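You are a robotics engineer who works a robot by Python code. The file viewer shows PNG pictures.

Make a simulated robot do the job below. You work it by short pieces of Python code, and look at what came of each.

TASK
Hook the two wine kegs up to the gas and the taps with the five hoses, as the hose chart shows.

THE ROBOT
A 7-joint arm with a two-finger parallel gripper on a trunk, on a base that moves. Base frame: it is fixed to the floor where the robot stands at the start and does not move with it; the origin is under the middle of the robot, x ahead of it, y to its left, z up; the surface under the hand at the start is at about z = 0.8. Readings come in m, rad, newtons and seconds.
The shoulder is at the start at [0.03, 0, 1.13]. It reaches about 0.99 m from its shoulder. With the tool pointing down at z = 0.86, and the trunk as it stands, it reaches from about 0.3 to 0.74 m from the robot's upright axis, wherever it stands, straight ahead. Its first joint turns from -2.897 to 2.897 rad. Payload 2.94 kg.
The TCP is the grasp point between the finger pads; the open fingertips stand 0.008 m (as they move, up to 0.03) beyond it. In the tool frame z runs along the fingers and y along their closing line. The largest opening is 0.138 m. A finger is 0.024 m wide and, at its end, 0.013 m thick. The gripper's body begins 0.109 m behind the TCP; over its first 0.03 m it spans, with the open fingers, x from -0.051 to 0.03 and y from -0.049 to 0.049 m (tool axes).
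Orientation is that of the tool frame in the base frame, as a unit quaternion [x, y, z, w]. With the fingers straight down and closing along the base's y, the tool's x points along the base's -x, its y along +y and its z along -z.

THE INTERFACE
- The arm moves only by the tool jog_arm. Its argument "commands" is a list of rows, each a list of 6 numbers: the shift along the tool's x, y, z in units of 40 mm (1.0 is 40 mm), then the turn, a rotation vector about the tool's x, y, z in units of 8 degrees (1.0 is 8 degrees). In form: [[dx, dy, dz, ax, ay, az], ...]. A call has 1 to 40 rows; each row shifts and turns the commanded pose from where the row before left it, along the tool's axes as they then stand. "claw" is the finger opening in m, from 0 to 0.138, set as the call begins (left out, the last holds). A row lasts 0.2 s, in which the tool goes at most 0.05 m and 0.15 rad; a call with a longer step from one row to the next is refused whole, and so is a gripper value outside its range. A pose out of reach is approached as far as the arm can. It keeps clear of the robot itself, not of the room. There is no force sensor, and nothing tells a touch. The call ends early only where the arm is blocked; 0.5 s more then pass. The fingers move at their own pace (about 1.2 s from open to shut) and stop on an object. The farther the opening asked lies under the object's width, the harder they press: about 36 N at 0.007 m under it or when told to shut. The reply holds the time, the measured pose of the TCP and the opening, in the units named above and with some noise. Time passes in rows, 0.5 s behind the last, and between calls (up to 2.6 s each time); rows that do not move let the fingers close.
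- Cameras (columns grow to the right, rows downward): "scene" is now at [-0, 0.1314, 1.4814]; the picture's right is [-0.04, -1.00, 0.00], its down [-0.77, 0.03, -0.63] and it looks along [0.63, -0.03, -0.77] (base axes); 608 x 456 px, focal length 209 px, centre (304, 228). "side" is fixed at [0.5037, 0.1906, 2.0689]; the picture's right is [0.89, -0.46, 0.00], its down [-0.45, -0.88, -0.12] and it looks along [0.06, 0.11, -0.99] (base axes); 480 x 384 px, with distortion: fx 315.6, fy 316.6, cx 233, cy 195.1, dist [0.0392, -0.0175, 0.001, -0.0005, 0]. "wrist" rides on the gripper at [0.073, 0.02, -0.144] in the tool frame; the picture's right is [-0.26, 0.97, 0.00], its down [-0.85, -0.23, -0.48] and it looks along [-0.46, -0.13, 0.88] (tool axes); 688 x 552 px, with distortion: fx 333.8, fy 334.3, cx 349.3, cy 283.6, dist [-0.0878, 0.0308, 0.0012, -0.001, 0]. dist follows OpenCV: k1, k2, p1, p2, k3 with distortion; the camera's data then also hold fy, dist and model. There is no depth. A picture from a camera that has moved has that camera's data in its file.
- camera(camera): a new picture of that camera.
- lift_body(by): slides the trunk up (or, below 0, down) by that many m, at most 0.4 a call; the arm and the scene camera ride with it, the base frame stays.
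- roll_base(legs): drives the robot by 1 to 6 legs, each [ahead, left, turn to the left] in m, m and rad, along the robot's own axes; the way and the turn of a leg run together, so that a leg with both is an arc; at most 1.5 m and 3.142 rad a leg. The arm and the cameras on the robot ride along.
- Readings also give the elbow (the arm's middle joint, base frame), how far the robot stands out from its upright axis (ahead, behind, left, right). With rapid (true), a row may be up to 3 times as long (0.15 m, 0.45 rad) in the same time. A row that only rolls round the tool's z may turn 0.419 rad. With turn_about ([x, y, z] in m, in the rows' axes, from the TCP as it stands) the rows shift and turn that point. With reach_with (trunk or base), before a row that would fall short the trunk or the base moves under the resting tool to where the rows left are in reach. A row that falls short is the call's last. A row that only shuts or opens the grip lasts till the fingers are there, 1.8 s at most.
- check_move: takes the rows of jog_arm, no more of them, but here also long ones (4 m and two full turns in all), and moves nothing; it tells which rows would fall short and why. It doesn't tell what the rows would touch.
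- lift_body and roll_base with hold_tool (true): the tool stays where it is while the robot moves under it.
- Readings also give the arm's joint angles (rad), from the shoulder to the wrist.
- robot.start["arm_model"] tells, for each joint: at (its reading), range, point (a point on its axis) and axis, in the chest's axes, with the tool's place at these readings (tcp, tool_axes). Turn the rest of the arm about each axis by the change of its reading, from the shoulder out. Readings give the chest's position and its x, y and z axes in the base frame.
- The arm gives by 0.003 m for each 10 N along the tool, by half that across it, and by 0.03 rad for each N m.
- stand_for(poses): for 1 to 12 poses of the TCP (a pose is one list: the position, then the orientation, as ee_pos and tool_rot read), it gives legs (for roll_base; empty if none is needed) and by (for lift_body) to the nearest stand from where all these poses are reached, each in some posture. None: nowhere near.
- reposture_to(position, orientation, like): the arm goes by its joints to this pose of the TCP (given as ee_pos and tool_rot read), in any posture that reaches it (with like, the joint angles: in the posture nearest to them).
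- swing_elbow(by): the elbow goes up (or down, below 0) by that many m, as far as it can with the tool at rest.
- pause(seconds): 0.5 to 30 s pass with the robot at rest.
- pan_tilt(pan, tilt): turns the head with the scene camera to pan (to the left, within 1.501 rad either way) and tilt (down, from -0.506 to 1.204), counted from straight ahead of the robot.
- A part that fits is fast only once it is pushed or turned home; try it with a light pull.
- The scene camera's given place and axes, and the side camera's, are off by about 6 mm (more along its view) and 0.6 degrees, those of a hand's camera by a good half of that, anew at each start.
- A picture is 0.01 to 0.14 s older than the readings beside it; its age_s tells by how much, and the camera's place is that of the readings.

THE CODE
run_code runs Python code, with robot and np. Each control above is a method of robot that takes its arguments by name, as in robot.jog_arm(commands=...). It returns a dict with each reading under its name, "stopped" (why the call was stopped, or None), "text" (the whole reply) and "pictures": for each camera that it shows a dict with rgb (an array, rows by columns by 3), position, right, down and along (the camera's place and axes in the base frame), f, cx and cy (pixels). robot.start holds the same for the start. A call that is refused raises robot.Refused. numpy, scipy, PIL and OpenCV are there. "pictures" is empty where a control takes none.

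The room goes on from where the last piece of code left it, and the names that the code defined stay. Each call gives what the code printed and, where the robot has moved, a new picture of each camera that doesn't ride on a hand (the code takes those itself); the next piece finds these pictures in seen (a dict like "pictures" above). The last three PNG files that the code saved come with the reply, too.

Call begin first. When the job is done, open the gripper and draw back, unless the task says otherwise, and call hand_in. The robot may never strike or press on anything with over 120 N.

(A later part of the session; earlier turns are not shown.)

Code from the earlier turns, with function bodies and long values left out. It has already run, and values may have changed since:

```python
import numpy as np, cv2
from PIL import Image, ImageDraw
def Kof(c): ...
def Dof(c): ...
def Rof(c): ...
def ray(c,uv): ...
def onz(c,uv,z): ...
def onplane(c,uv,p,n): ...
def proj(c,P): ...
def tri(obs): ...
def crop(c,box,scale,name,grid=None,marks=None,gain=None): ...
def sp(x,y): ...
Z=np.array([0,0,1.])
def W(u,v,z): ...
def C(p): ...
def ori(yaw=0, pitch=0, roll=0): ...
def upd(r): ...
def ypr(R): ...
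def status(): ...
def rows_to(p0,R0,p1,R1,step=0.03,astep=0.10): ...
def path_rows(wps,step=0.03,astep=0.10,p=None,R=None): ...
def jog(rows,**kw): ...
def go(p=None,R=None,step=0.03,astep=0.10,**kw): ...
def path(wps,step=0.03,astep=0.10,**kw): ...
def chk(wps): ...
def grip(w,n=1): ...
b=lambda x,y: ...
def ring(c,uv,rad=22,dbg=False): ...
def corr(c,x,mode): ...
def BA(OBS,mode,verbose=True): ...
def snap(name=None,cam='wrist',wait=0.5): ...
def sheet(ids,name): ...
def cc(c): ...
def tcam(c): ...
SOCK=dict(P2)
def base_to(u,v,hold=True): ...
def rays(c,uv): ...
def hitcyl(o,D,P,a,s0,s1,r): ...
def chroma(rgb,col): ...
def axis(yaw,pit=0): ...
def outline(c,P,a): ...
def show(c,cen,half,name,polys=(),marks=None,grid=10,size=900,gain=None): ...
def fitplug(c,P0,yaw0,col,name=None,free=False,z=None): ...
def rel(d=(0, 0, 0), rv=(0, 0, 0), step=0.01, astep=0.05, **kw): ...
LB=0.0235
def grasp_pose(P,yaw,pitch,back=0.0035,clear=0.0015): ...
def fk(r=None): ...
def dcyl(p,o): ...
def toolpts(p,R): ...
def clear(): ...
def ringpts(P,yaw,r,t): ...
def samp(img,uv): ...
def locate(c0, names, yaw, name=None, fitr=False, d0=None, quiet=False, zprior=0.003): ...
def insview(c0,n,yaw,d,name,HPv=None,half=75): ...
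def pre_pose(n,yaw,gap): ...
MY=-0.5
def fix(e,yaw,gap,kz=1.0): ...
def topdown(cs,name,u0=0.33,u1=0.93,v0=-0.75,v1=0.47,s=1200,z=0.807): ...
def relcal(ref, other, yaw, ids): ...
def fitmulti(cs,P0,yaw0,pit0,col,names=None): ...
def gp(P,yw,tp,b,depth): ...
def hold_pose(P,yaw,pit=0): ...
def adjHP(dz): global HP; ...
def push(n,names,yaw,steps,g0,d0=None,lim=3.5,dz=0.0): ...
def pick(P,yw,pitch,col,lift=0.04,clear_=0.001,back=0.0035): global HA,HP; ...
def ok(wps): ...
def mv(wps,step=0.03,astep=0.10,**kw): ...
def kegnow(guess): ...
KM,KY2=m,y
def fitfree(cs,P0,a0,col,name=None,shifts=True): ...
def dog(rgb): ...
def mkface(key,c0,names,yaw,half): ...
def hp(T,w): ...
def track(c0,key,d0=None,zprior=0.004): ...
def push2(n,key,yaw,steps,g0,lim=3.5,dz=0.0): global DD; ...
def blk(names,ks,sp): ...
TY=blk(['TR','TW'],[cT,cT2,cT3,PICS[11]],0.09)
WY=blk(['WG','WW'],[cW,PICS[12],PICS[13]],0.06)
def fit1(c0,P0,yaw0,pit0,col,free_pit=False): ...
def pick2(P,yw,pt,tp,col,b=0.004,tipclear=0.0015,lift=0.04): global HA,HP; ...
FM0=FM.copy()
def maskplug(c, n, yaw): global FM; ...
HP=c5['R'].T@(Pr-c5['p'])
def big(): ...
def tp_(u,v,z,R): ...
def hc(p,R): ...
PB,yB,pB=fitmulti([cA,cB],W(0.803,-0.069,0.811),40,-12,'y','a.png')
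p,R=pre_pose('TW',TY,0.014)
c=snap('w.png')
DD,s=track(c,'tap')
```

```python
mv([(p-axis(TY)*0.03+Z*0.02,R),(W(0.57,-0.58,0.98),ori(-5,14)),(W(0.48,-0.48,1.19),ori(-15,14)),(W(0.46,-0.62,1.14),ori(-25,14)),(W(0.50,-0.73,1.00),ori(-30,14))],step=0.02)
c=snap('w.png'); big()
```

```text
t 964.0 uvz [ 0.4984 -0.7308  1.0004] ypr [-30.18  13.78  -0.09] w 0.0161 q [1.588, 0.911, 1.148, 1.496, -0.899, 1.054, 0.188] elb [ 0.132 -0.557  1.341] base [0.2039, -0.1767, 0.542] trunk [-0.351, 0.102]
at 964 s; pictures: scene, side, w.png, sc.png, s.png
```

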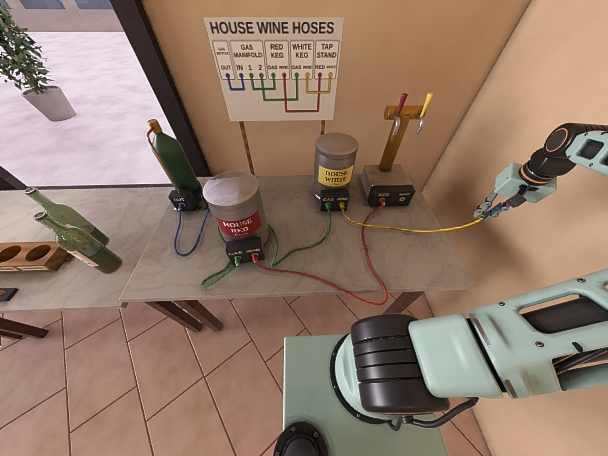

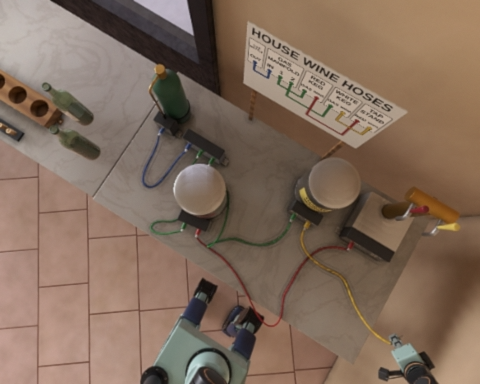

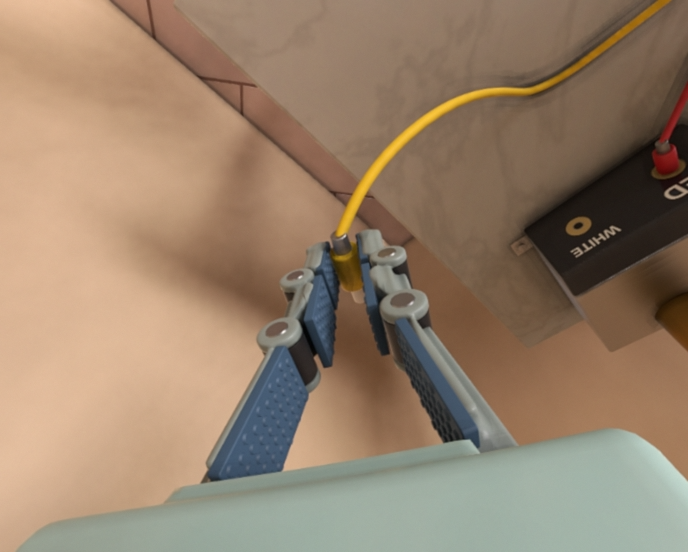

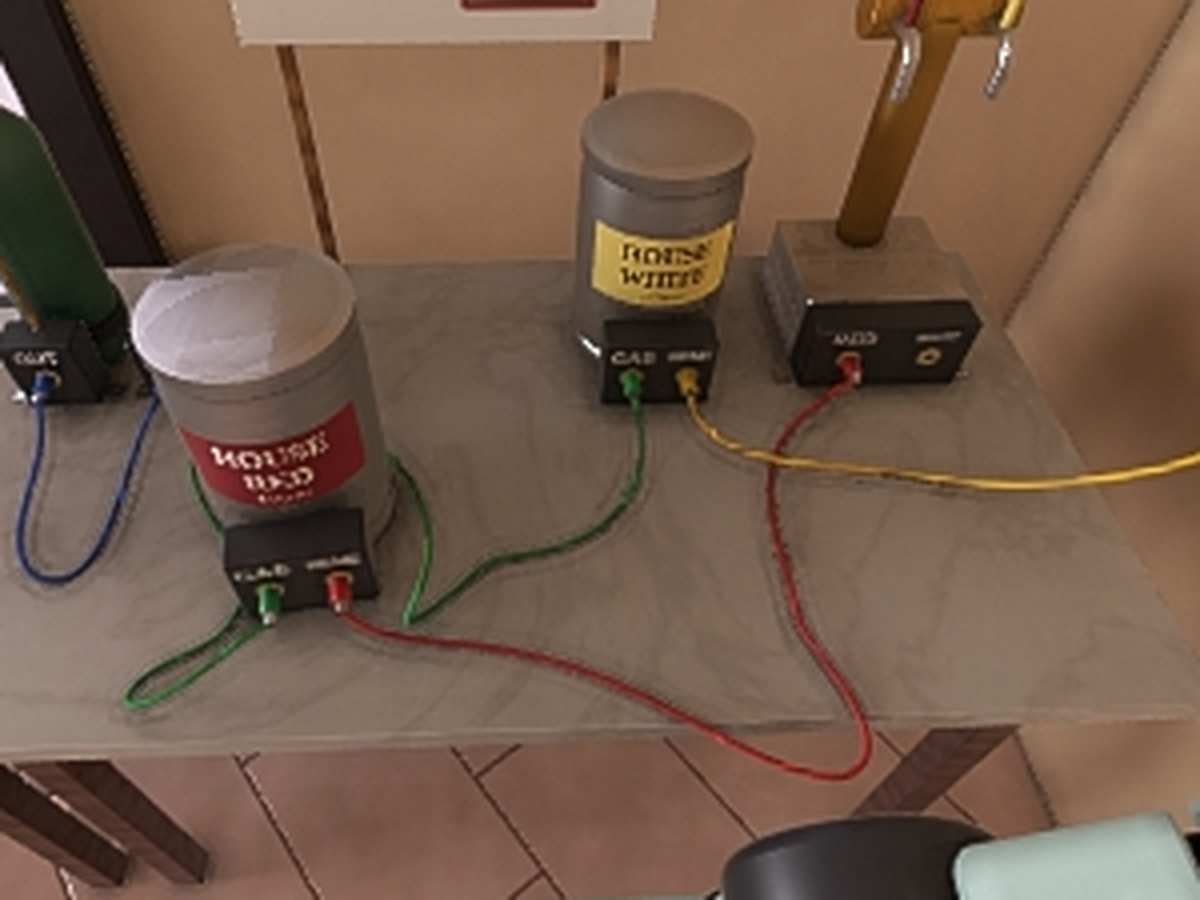

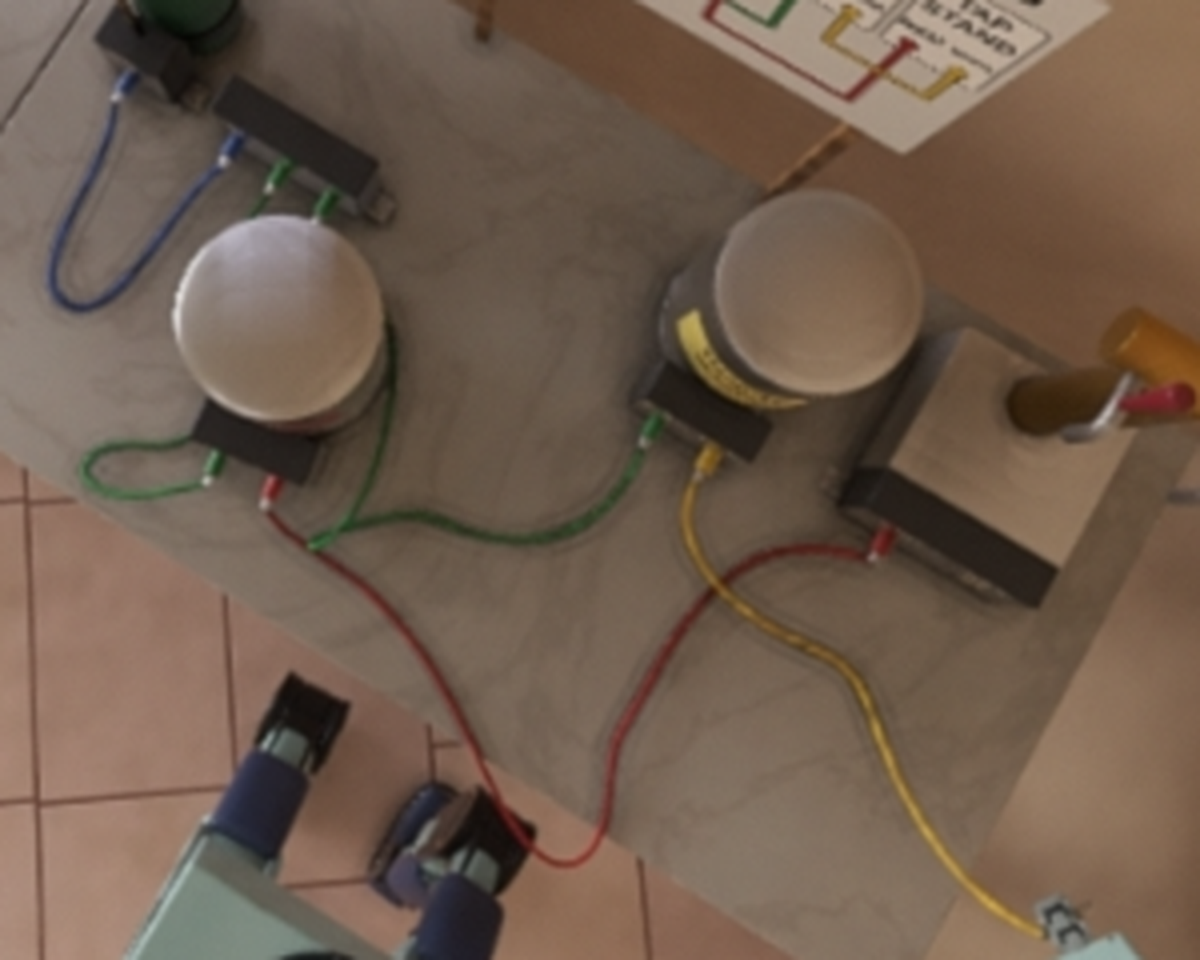

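```python
mv([(W(0.57,-0.71,1.09),ori(-25,16)),(W(0.68,-0.72,1.02),ori(-25,18)),(W(0.68,-0.72,0.92),ori(-20,16))],step=0.015)
c=snap('w.png'); big()
```

```text
t 969.8 uvz [ 0.6819 -0.7198  0.9201] ypr [-20.07  16.3    0.05] w 0.0161 q [1.094, 1.237, 1.033, 0.937, -0.983, 1.089, 0.031] elb [ 0.287 -0.557  1.232] base [0.2039, -0.1767, 0.542] trunk [-0.351, 0.102]
at 970 s; pictures: scene, side, w.png, sc.png, s.png
```

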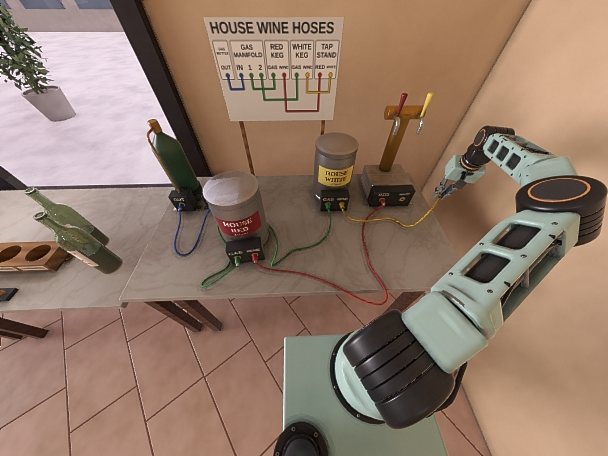

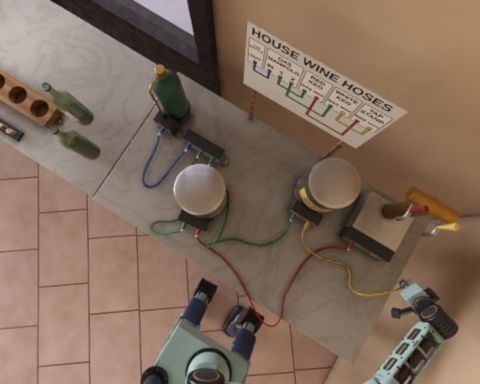

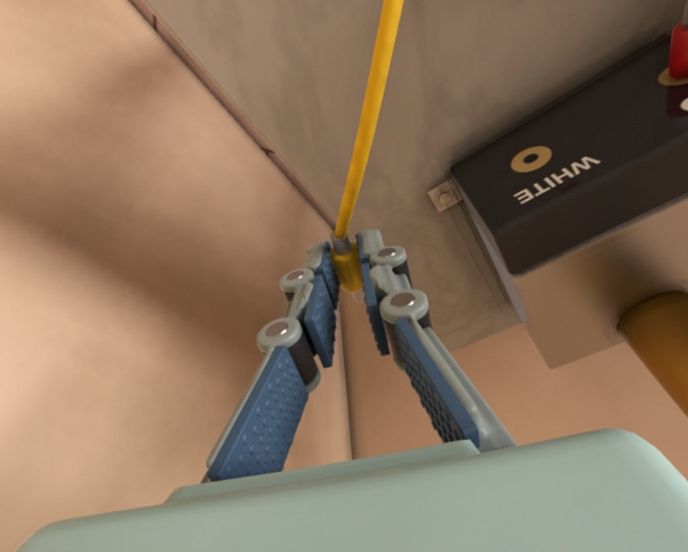

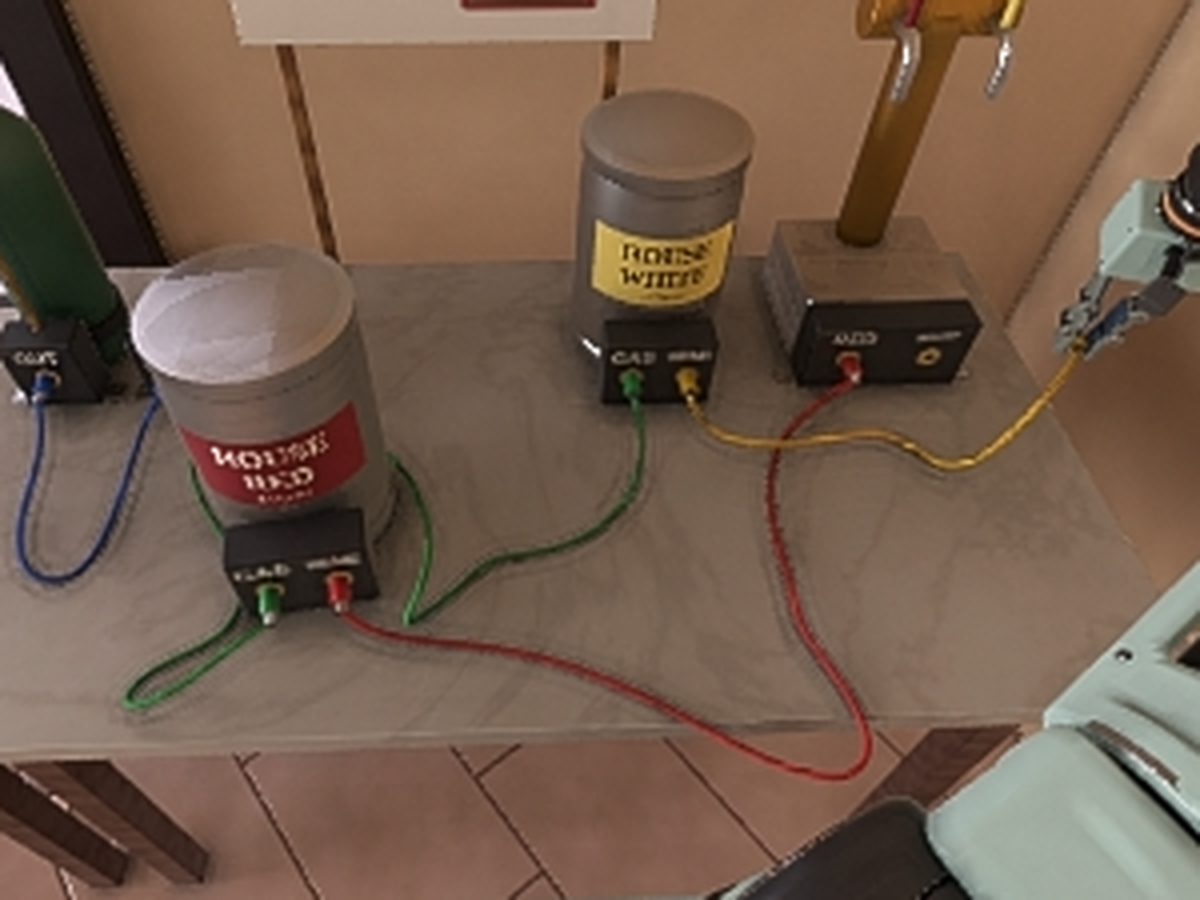

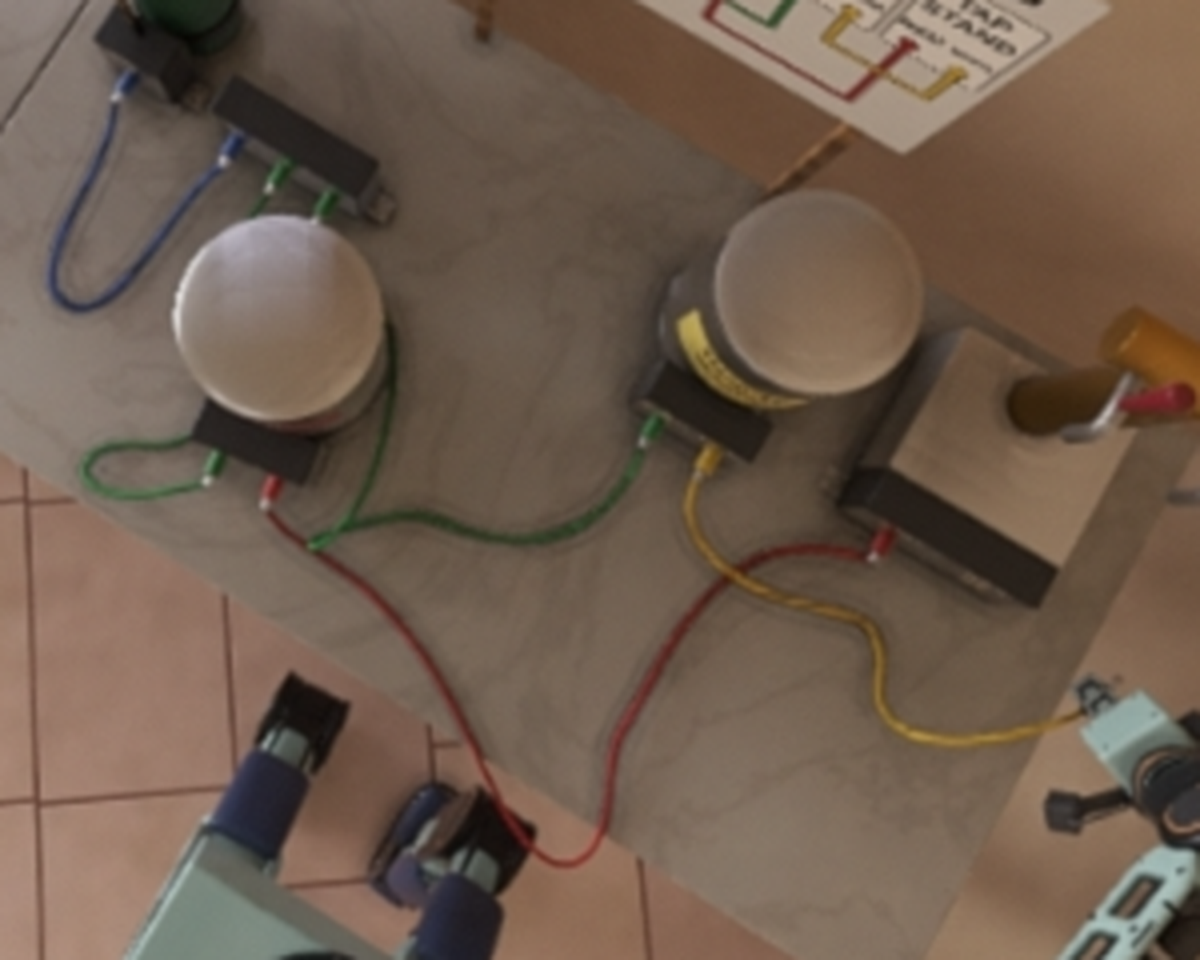

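```python
FM=FM0.copy()
p,R=pre_pose('TW',TY,0.014)
mv([(W(0.65,-0.66,0.88),ori(-8,15)),(p-axis(TY)*0.025+Z*0.005,R),(p,R)],step=0.012)
c=snap('w.png',wait=1.0); maskplug(c,'TR',TY); DD,s=track(c,'tap'); print(C(DD)*1e3,s); e=insview(c,'TW',TY,DD,'b.png')
```

```text
t 973.7 uvz [ 0.6845 -0.6019  0.8667] ypr [-1.   14.37  0.2 ] w 0.0161 q [1.117, 1.234, 1.061, 1.272, -1.059, 0.969, -0.021] elb [ 0.284 -0.563  1.235] base [0.2039, -0.1767, 0.542] trunk [-0.351, 0.102]
[ 0.2422  0.5287 -0.5691] 0.9823146985506755
socket - tip (ahead,left,up) mm [12.6  -0.36 -1.46] plug yaw -1.00 pitch -0.28
at 975 s; pictures: scene, side, w.png, b.png
```

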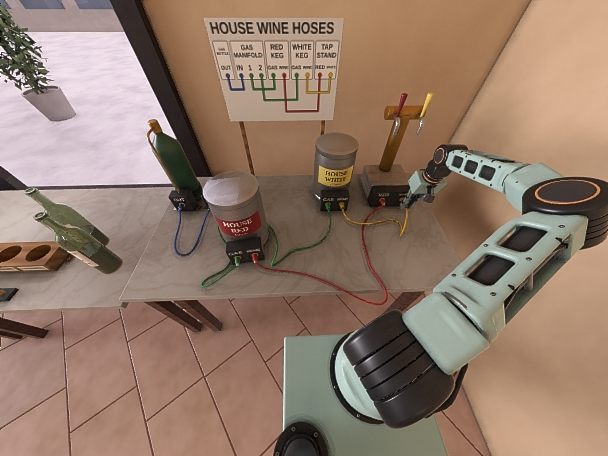

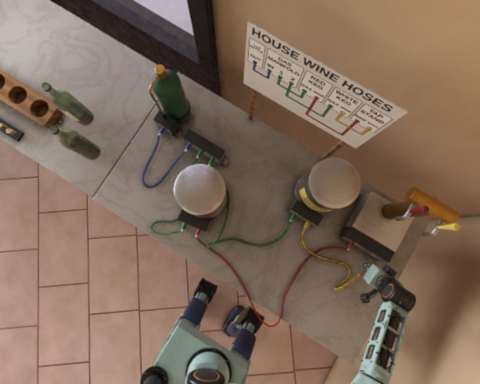

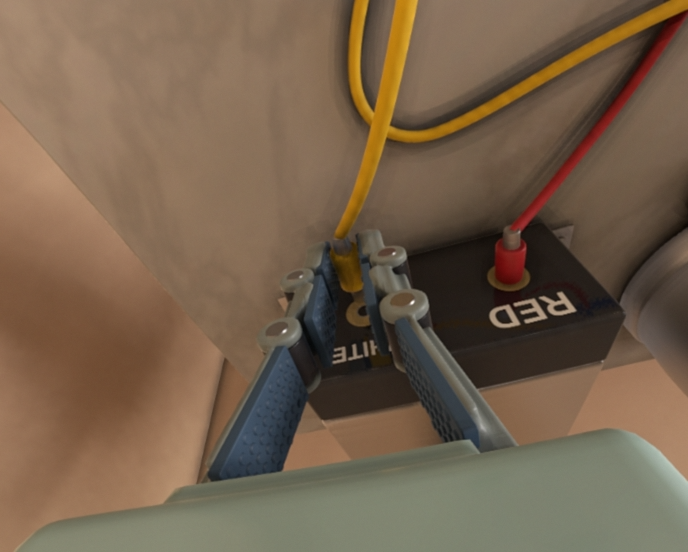

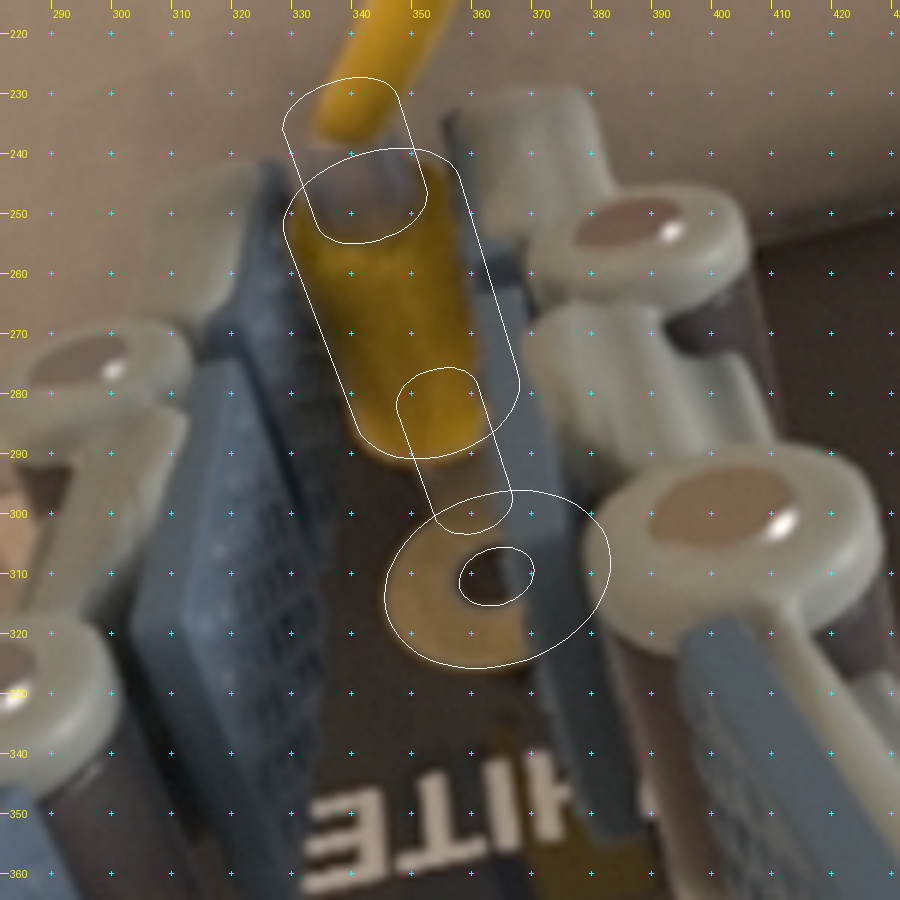

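```python
fix(e+np.array([0,0,-0.001]),TY,0.003); c=snap(); maskplug(c,'TR',TY); DD,s=track(c,'tap',DD); e=insview(c,'TW',TY,DD,'a.png')
if abs(e[1])>0.0007 or abs(e[2]-0.001)>0.0009:
    fix(e+np.array([0,0,-0.001]),TY,0.003); c=snap(); DD,s=track(c,'tap',DD); e=insview(c,'TW',TY,DD,'a.png')
c,e,cmd=push2('TW','tap',TY,[3,3,3,3],e[0]*1e3,lim=2.8)
```

```text
socket - tip (ahead,left,up) mm [3.21 0.42 1.15] plug yaw -1.00 pitch -0.28
cmd 0.2 [ 0.6961 -0.6028  0.8647] [-0.99 14.4   0.31] d [-0.7  0.8  0. ] 0.97 socket - tip (ahead,left,up) mm [-0.16  0.25  1.11] plug yaw -0.98 pitch -0.25
cmd -2.8 [ 0.6984 -0.6034  0.8655] [-0.97 14.54  0.39] d [-0.8 -0.2 -0.2] 0.97 socket - tip (ahead,left,up) mm [-2.55 -0.16  0.04] plug yaw -0.97 pitch -0.11
cmd -5.8 [ 0.7    -0.6026  0.8665] [-0.99 14.4   0.31] d [-0.9  0.6  0.6] 0.97 socket - tip (ahead,left,up) mm [-4.23 -0.19 -0.1 ] plug yaw -0.98 pitch -0.25
cmd -8.8 [ 0.7042 -0.6029  0.8651] [-1.   14.26  0.23] d [-0.1  0.4 -0.9] 0.98 socket - tip (ahead,left,up) mm [-7.58 -0.14 -0.11] plug yaw -0.99 pitch -0.39
at 981 s; pictures: scene, side, a.png, b.png
```

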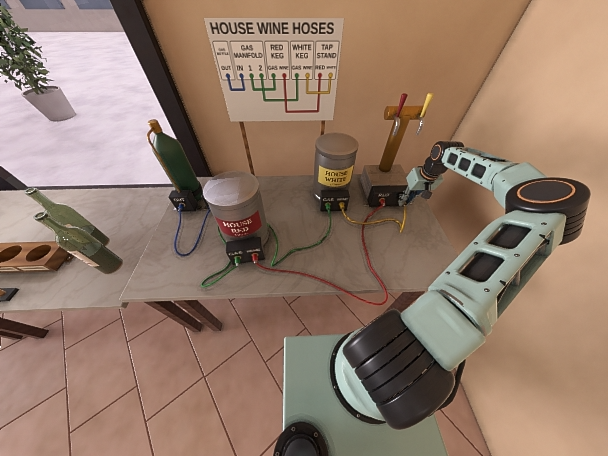

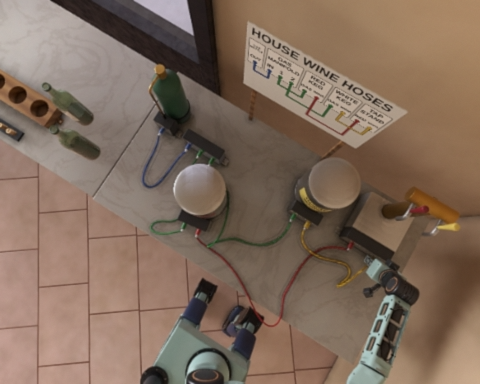

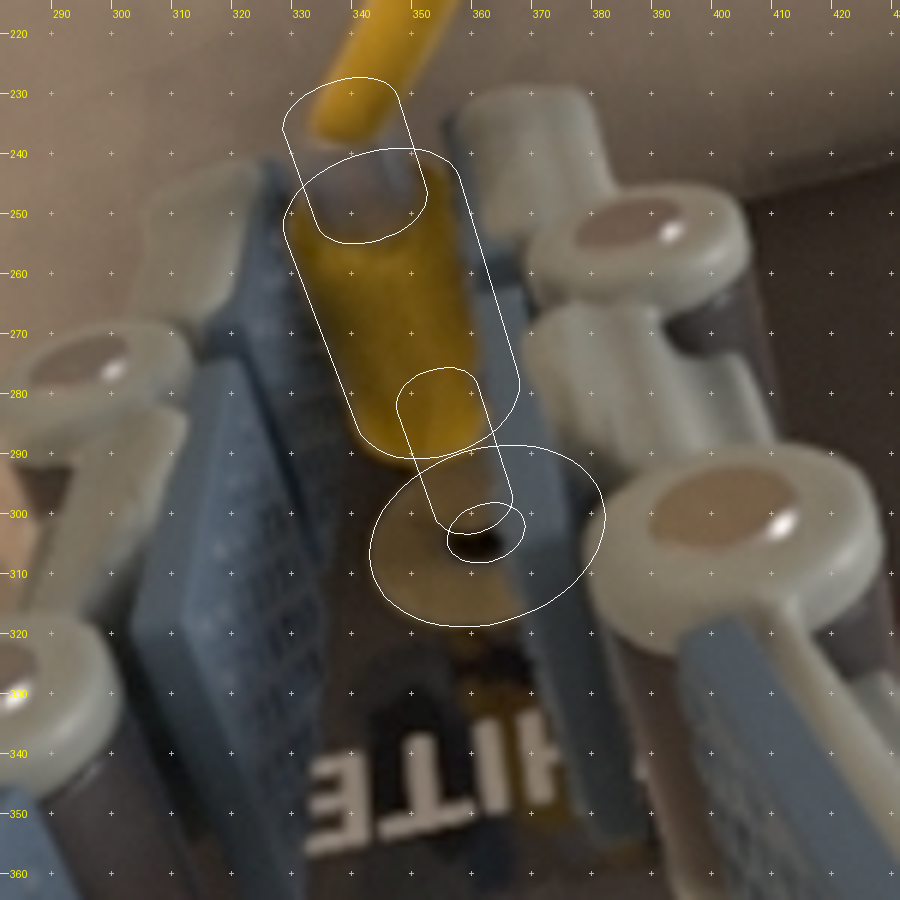

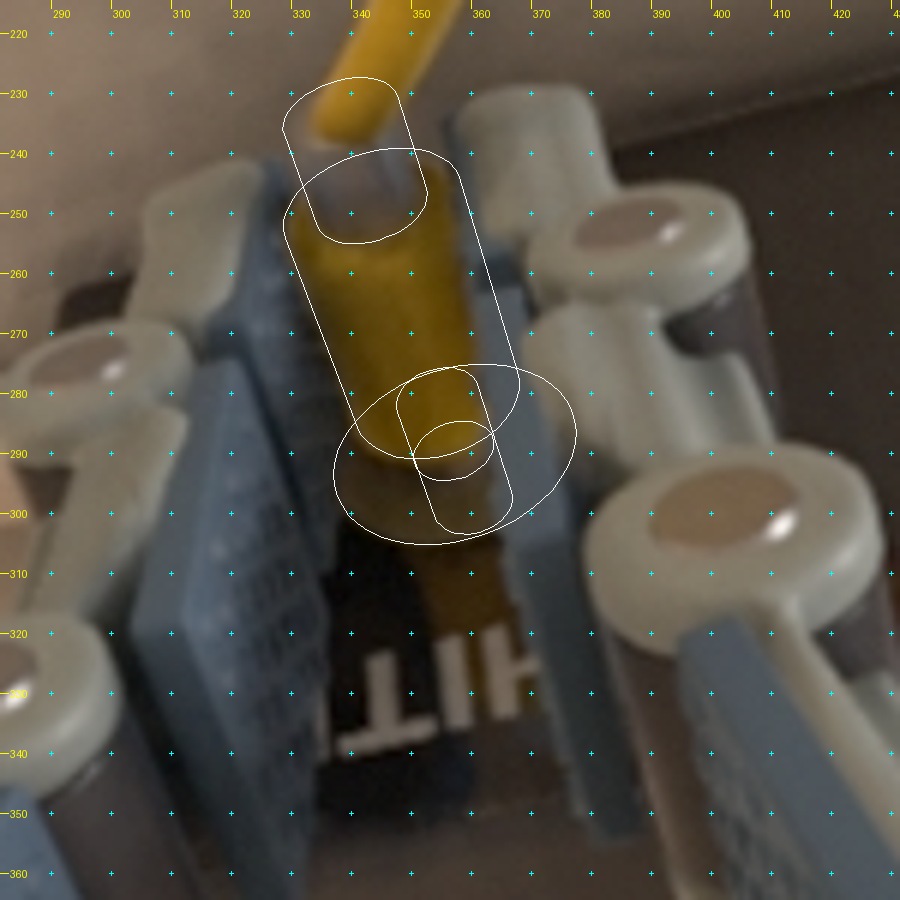

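```python
maskplug(c,'TR',TY)
c,e,cmd=push2('TW','tap',TY,[3,3,2,2,2,1.5,1.5],cmd,lim=8.5,dz=-0.05)
```

```text
cmd -11.8 [ 0.7058 -0.6038  0.8666] [-1.04 14.1   0.16] d [ 0.5 -0.6  0.3] 0.98 socket - tip (ahead,left,up) mm [-8.52 -0.11 -0.29] plug yaw -1.03 pitch -0.55
cmd -14.8 [ 0.7055 -0.6038  0.866 ] [-1.03 13.99  0.19] d [-1.2 -0.5 -0.3] 0.98 socket - tip (ahead,left,up) mm [-9.86 -0.11 -0.26] plug yaw -1.03 pitch -0.66
cmd -16.8 [ 0.7065 -0.6029  0.8661] [-1.02 14.02  0.3 ] d [-1.1  0.4 -0.1] 0.98 socket - tip (ahead,left,up) mm [-10.82  -0.11  -0.21] plug yaw -1.02 pitch -0.63
cmd -18.8 [ 0.7115 -0.6035  0.8645] [-0.87 14.06  0.39] d [ 0.5 -0.  -1.6] 0.98 socket - tip (ahead,left,up) mm [-14.24  -0.1   -0.06] plug yaw -0.86 pitch -0.58
cmd -20.8 [ 0.7119 -0.6035  0.8646] [-1.02 13.91  0.33] d [ 0.5 -0.  -1.5] 0.98 socket - tip (ahead,left,up) mm [-14.59  -0.08  -0.03] plug yaw -1.01 pitch -0.73
cmd -22.3 [ 0.7113 -0.6043  0.8662] [-0.91 13.91  0.32] d [-0.3 -0.8 -0.1] 0.98 socket - tip (ahead,left,up) mm [-14.69  -0.02  -0.18] plug yaw -0.90 pitch -0.74
cmd -23.8 [ 0.7114 -0.6044  0.8663] [-0.9  13.8   0.35] d [-0.3 -0.9  0.1] 0.98 socket - tip (ahead,left,up) mm [-14.73  -0.05  -0.09] plug yaw -0.90 pitch -0.85
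at 988 s; pictures: scene, side, b.png
```

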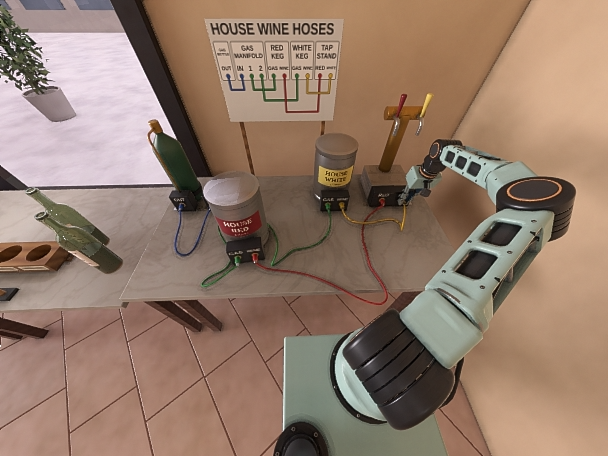

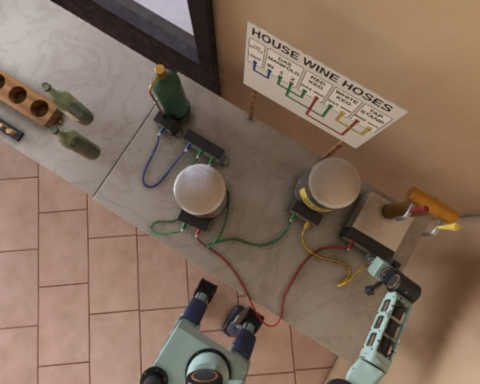

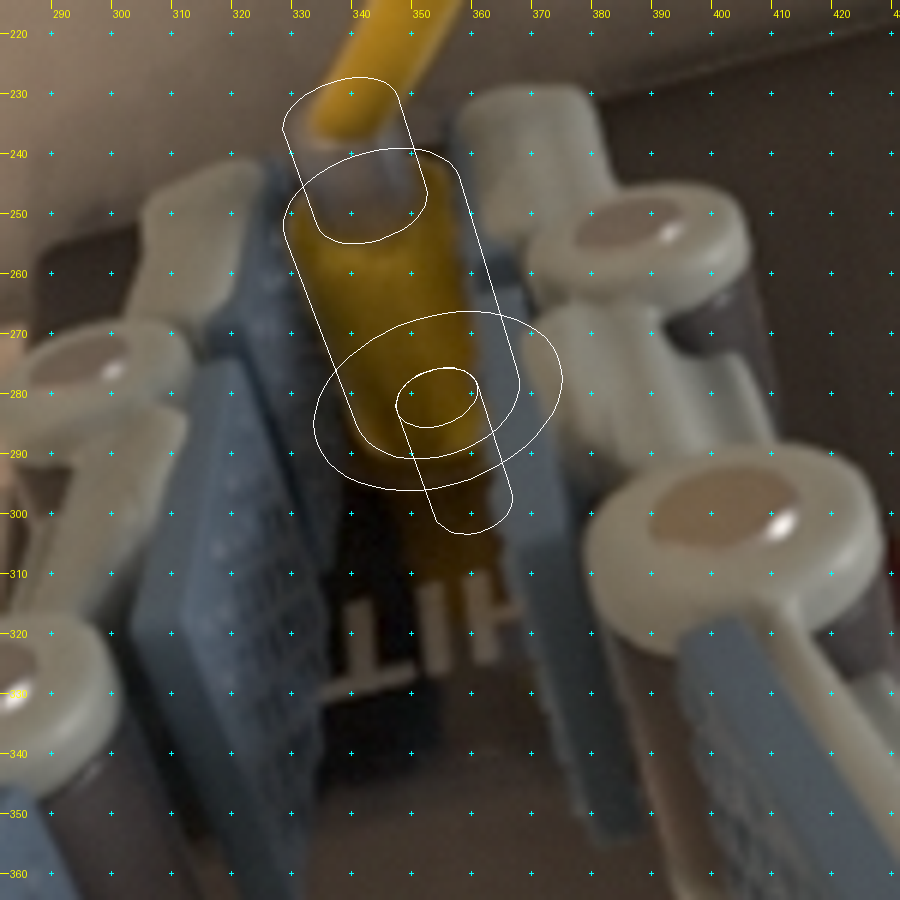

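```python
c,e,cmd=push2('TW','tap',TY,[-9,-3.5],cmd,lim=20,dz=-0.05)
if e[0]<-0.0138:
    rel(axis(TY)*0.0035); grip(0.030,2); rel(Z*0.055-axis(TY)*0.008); c=snap('w.png'); status()
    show(c,proj(cc(c),SOCK['TW']-axis(TY)*0.012),60,'a.png',outline(cc(c),SOCK['TW']+DD-axis(TY)*LB/2,axis(TY)),gain=0.8)
```

```text
cmd -14.8 [ 0.7111 -0.6042  0.8659] [-1.01 14.58  0.14] d [-0.3 -0.8 -0.1] 0.97 socket - tip (ahead,left,up) mm [-14.77  -0.04  -0.31] plug yaw -1.01 pitch -0.06
cmd -11.3 [ 0.7109 -0.6042  0.8657] [-1.   14.83  0.19] d [-0.3 -0.8  0. ] 0.97 socket - tip (ahead,left,up) mm [-14.62  -0.09  -0.17] plug yaw -1.00 pitch 0.19
t 994.1 uvz [ 0.7025 -0.6037  0.9181] ypr [-1.1  14.62  0.27] w 0.0303 q [1.08, 1.196, 1.115, 1.171, -1.014, 1.079, -0.061] elb [ 0.293 -0.55   1.246] base [0.2039, -0.1767, 0.542] trunk [-0.351, 0.102]
at 994 s; pictures: scene, side, b.png, w.png, a.png
```

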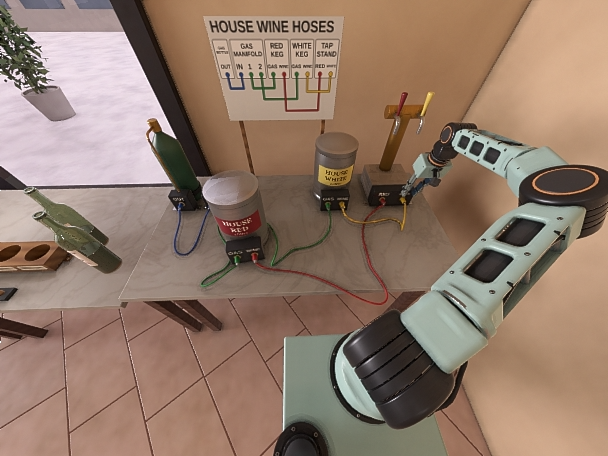

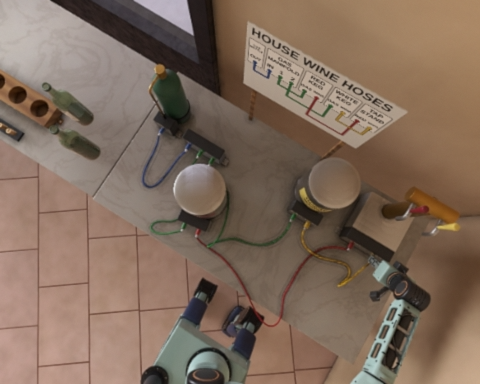

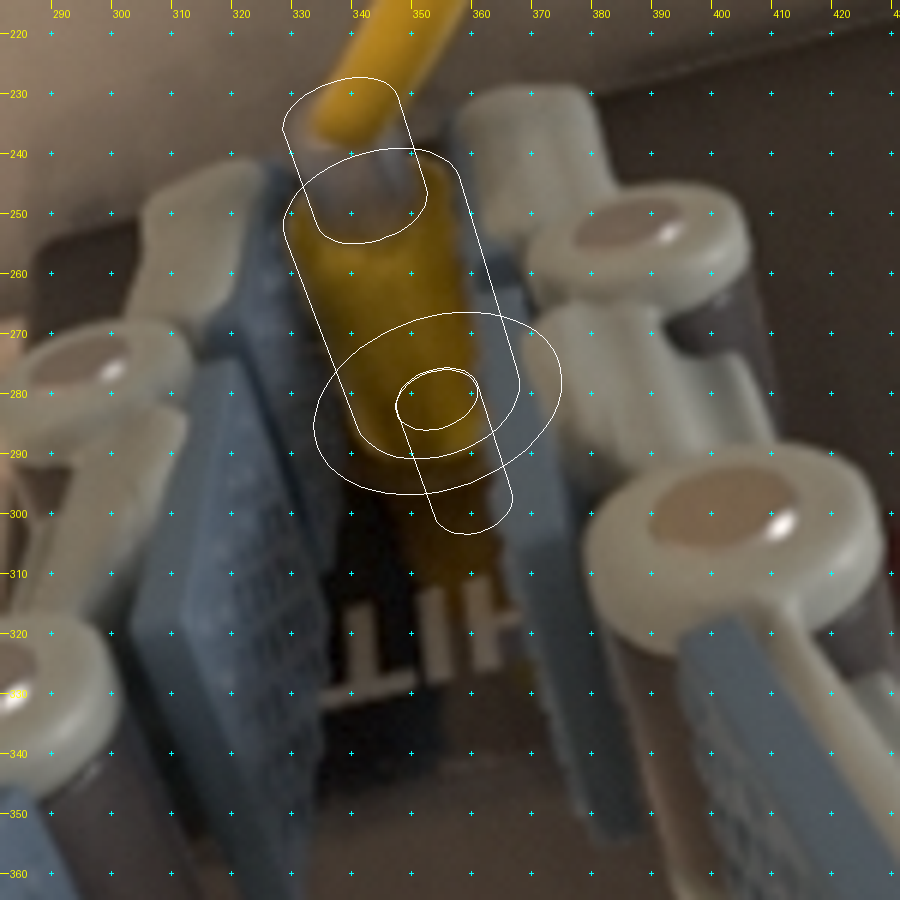

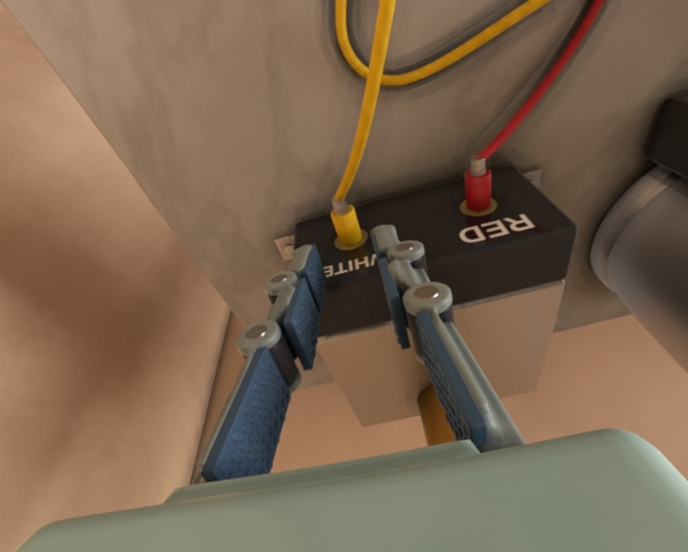

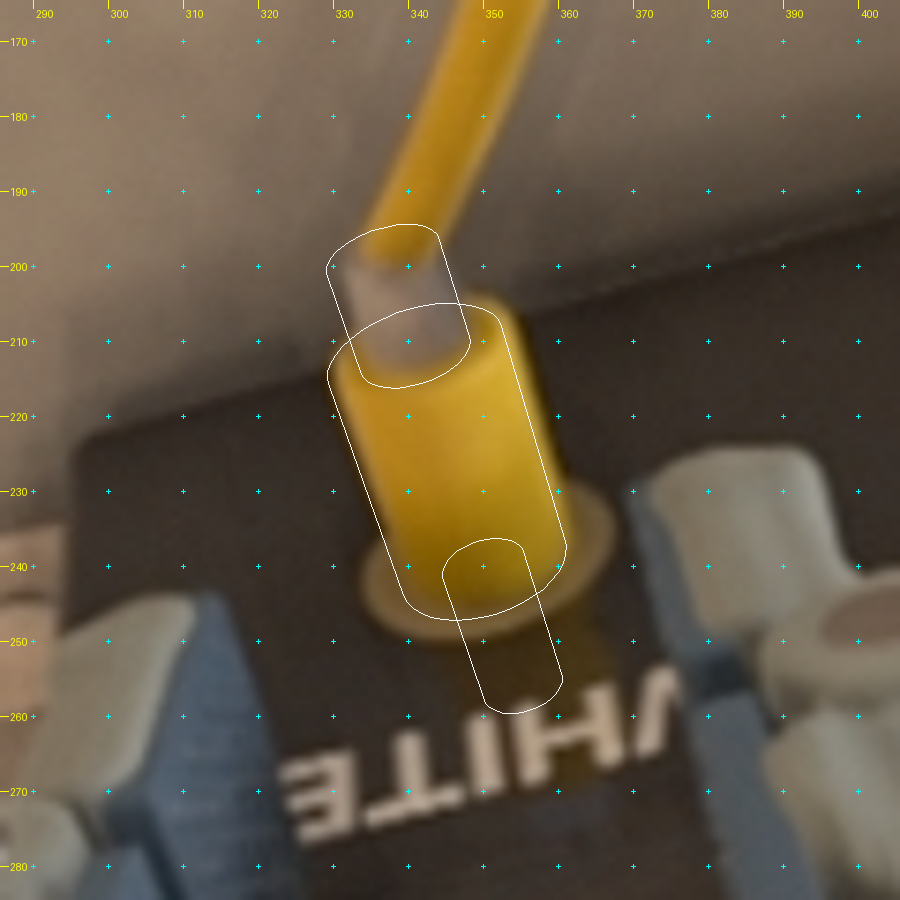

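```python
mv([(W(0.69,-0.60,1.0),ori(0,12)),(W(0.62,-0.45,1.03),ori(0,0))],claw=0.138); c1=snap('w1.png')
base_to(0.04,-0.10)
mv([(W(0.52,-0.30,1.12),ori(0,0)),(W(0.40,-0.10,1.13),ori(0,0)),(W(0.385,0.03,1.0),ori(5,5))]); c2=snap('w2.png')
print({k:C(v).round(3).tolist() for k,v in SOCK.items()})
```

```text
t 996.4 uvz [ 0.6197 -0.4517  1.0305] ypr [ 0.04 -0.    0.  ] w 0.1377 q [1.051, 0.881, 1.216, 1.468, -0.831, 1.37, 0.199] elb [ 0.276 -0.496  1.35 ] base [0.2039, -0.1767, 0.542] trunk [-0.351, 0.102]
t 1000.7 uvz [ 0.6213 -0.449   1.0316] ypr [ 0.04 -0.08  0.14] w 0.1377 q [0.932, 1.098, 1.101, 0.846, -0.915, 1.574, -0.213] elb [ 0.284 -0.349  1.284] base [0.0899, -0.067, 0.542] trunk [-0.351, 0.102]
base uv [ 0.0409 -0.1044  0.    ] [0.638, 0.283, 0.283, 0.434]
t 1005.6 uvz [0.3847 0.0301 0.9988] ypr [ 4.97  4.68 -0.11] w 0.1377 q [0.899, 0.178, 1.405, 2.307, -0.305, 0.752, 0.616] elb [ 0.139 -0.136  1.483] base [0.09, -0.0671, 0.542] trunk [-0.351, 0.102]
{'1': [0.743, 0.172, 0.846], '2': [0.742, 0.117, 0.846], 'IN': [0.743, 0.227, 0.846], 'OUT': [0.745, 0.351, 0.847], 'RG': [0.468, 0.077, 0.846], 'RW': [0.476, 0.018, 0.846], 'TR': [0.733, -0.513, 0.847], 'TW': [0.732, -0.603, 0.847], 'WG': [0.716, -0.272, 0.847], 'WW': [0.715, -0.332, 0.847]}
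at 1006 s; pictures: scene, side, w1.png, w2.png
```

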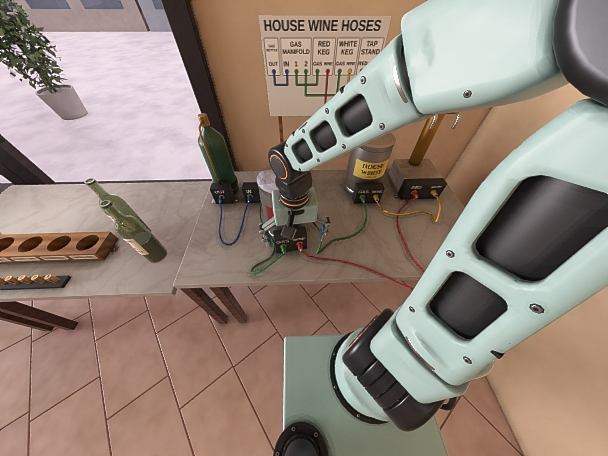

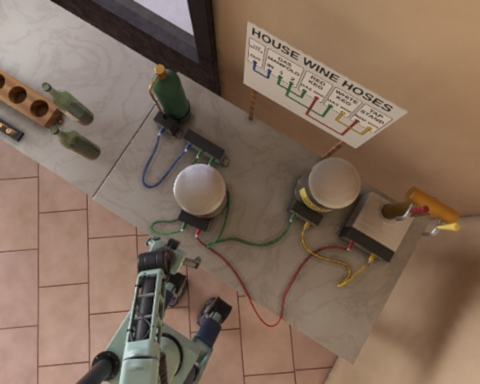

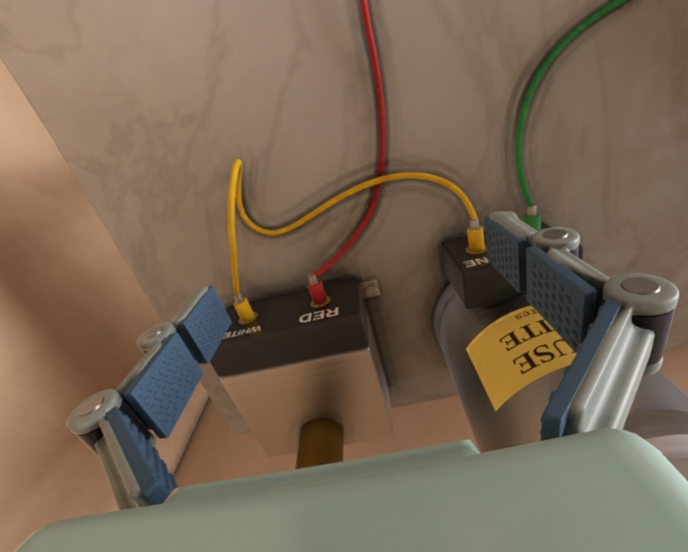

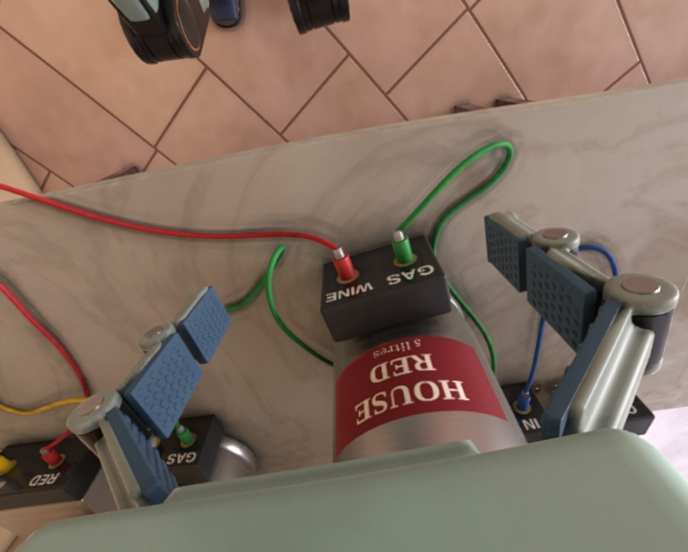

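```python
mv([(W(0.38,0.03,1.16),ori(0,5)),(W(0.55,0.12,1.17),ori(0,8)),(W(0.67,0.20,1.15),ori(0,8))],claw=0.10); c3=snap('w.png')
ims=[]
for n,cx_,y_ in (('OUT',c3,MY),('IN',c3,MY),('1',c3,MY),('2',c3,MY),('RG',c2,KY2),('RW',c2,KY2),('WW',c1,WY),('TR',c1,TY)):
    k=cc(cx_); ims.append(show(cx_,proj(k,SOCK[n]-axis(y_)*0.012),24,None,outline(k,SOCK[n]-axis(y_)*LB/2,axis(y_)),size=360,gain=0.8))
M=Image.new('RGB',(1440,720))
for i,im in enumerate(ims): M.paste(im,((i%4)*360,(i//4)*360))
M.save('a.png')
```

```text
t 1010.7 uvz [0.671  0.1982 1.1489] ypr [-0.39  7.53 -0.34] w 0.1001 q [-0.267, 0.977, 0.923, 0.546, -0.834, 1.693, 0.686] elb [0.361 0.003 1.317] base [0.0899, -0.0671, 0.542] trunk [-0.351, 0.102]
at 1011 s; pictures: scene, side, w.png, a.png
```

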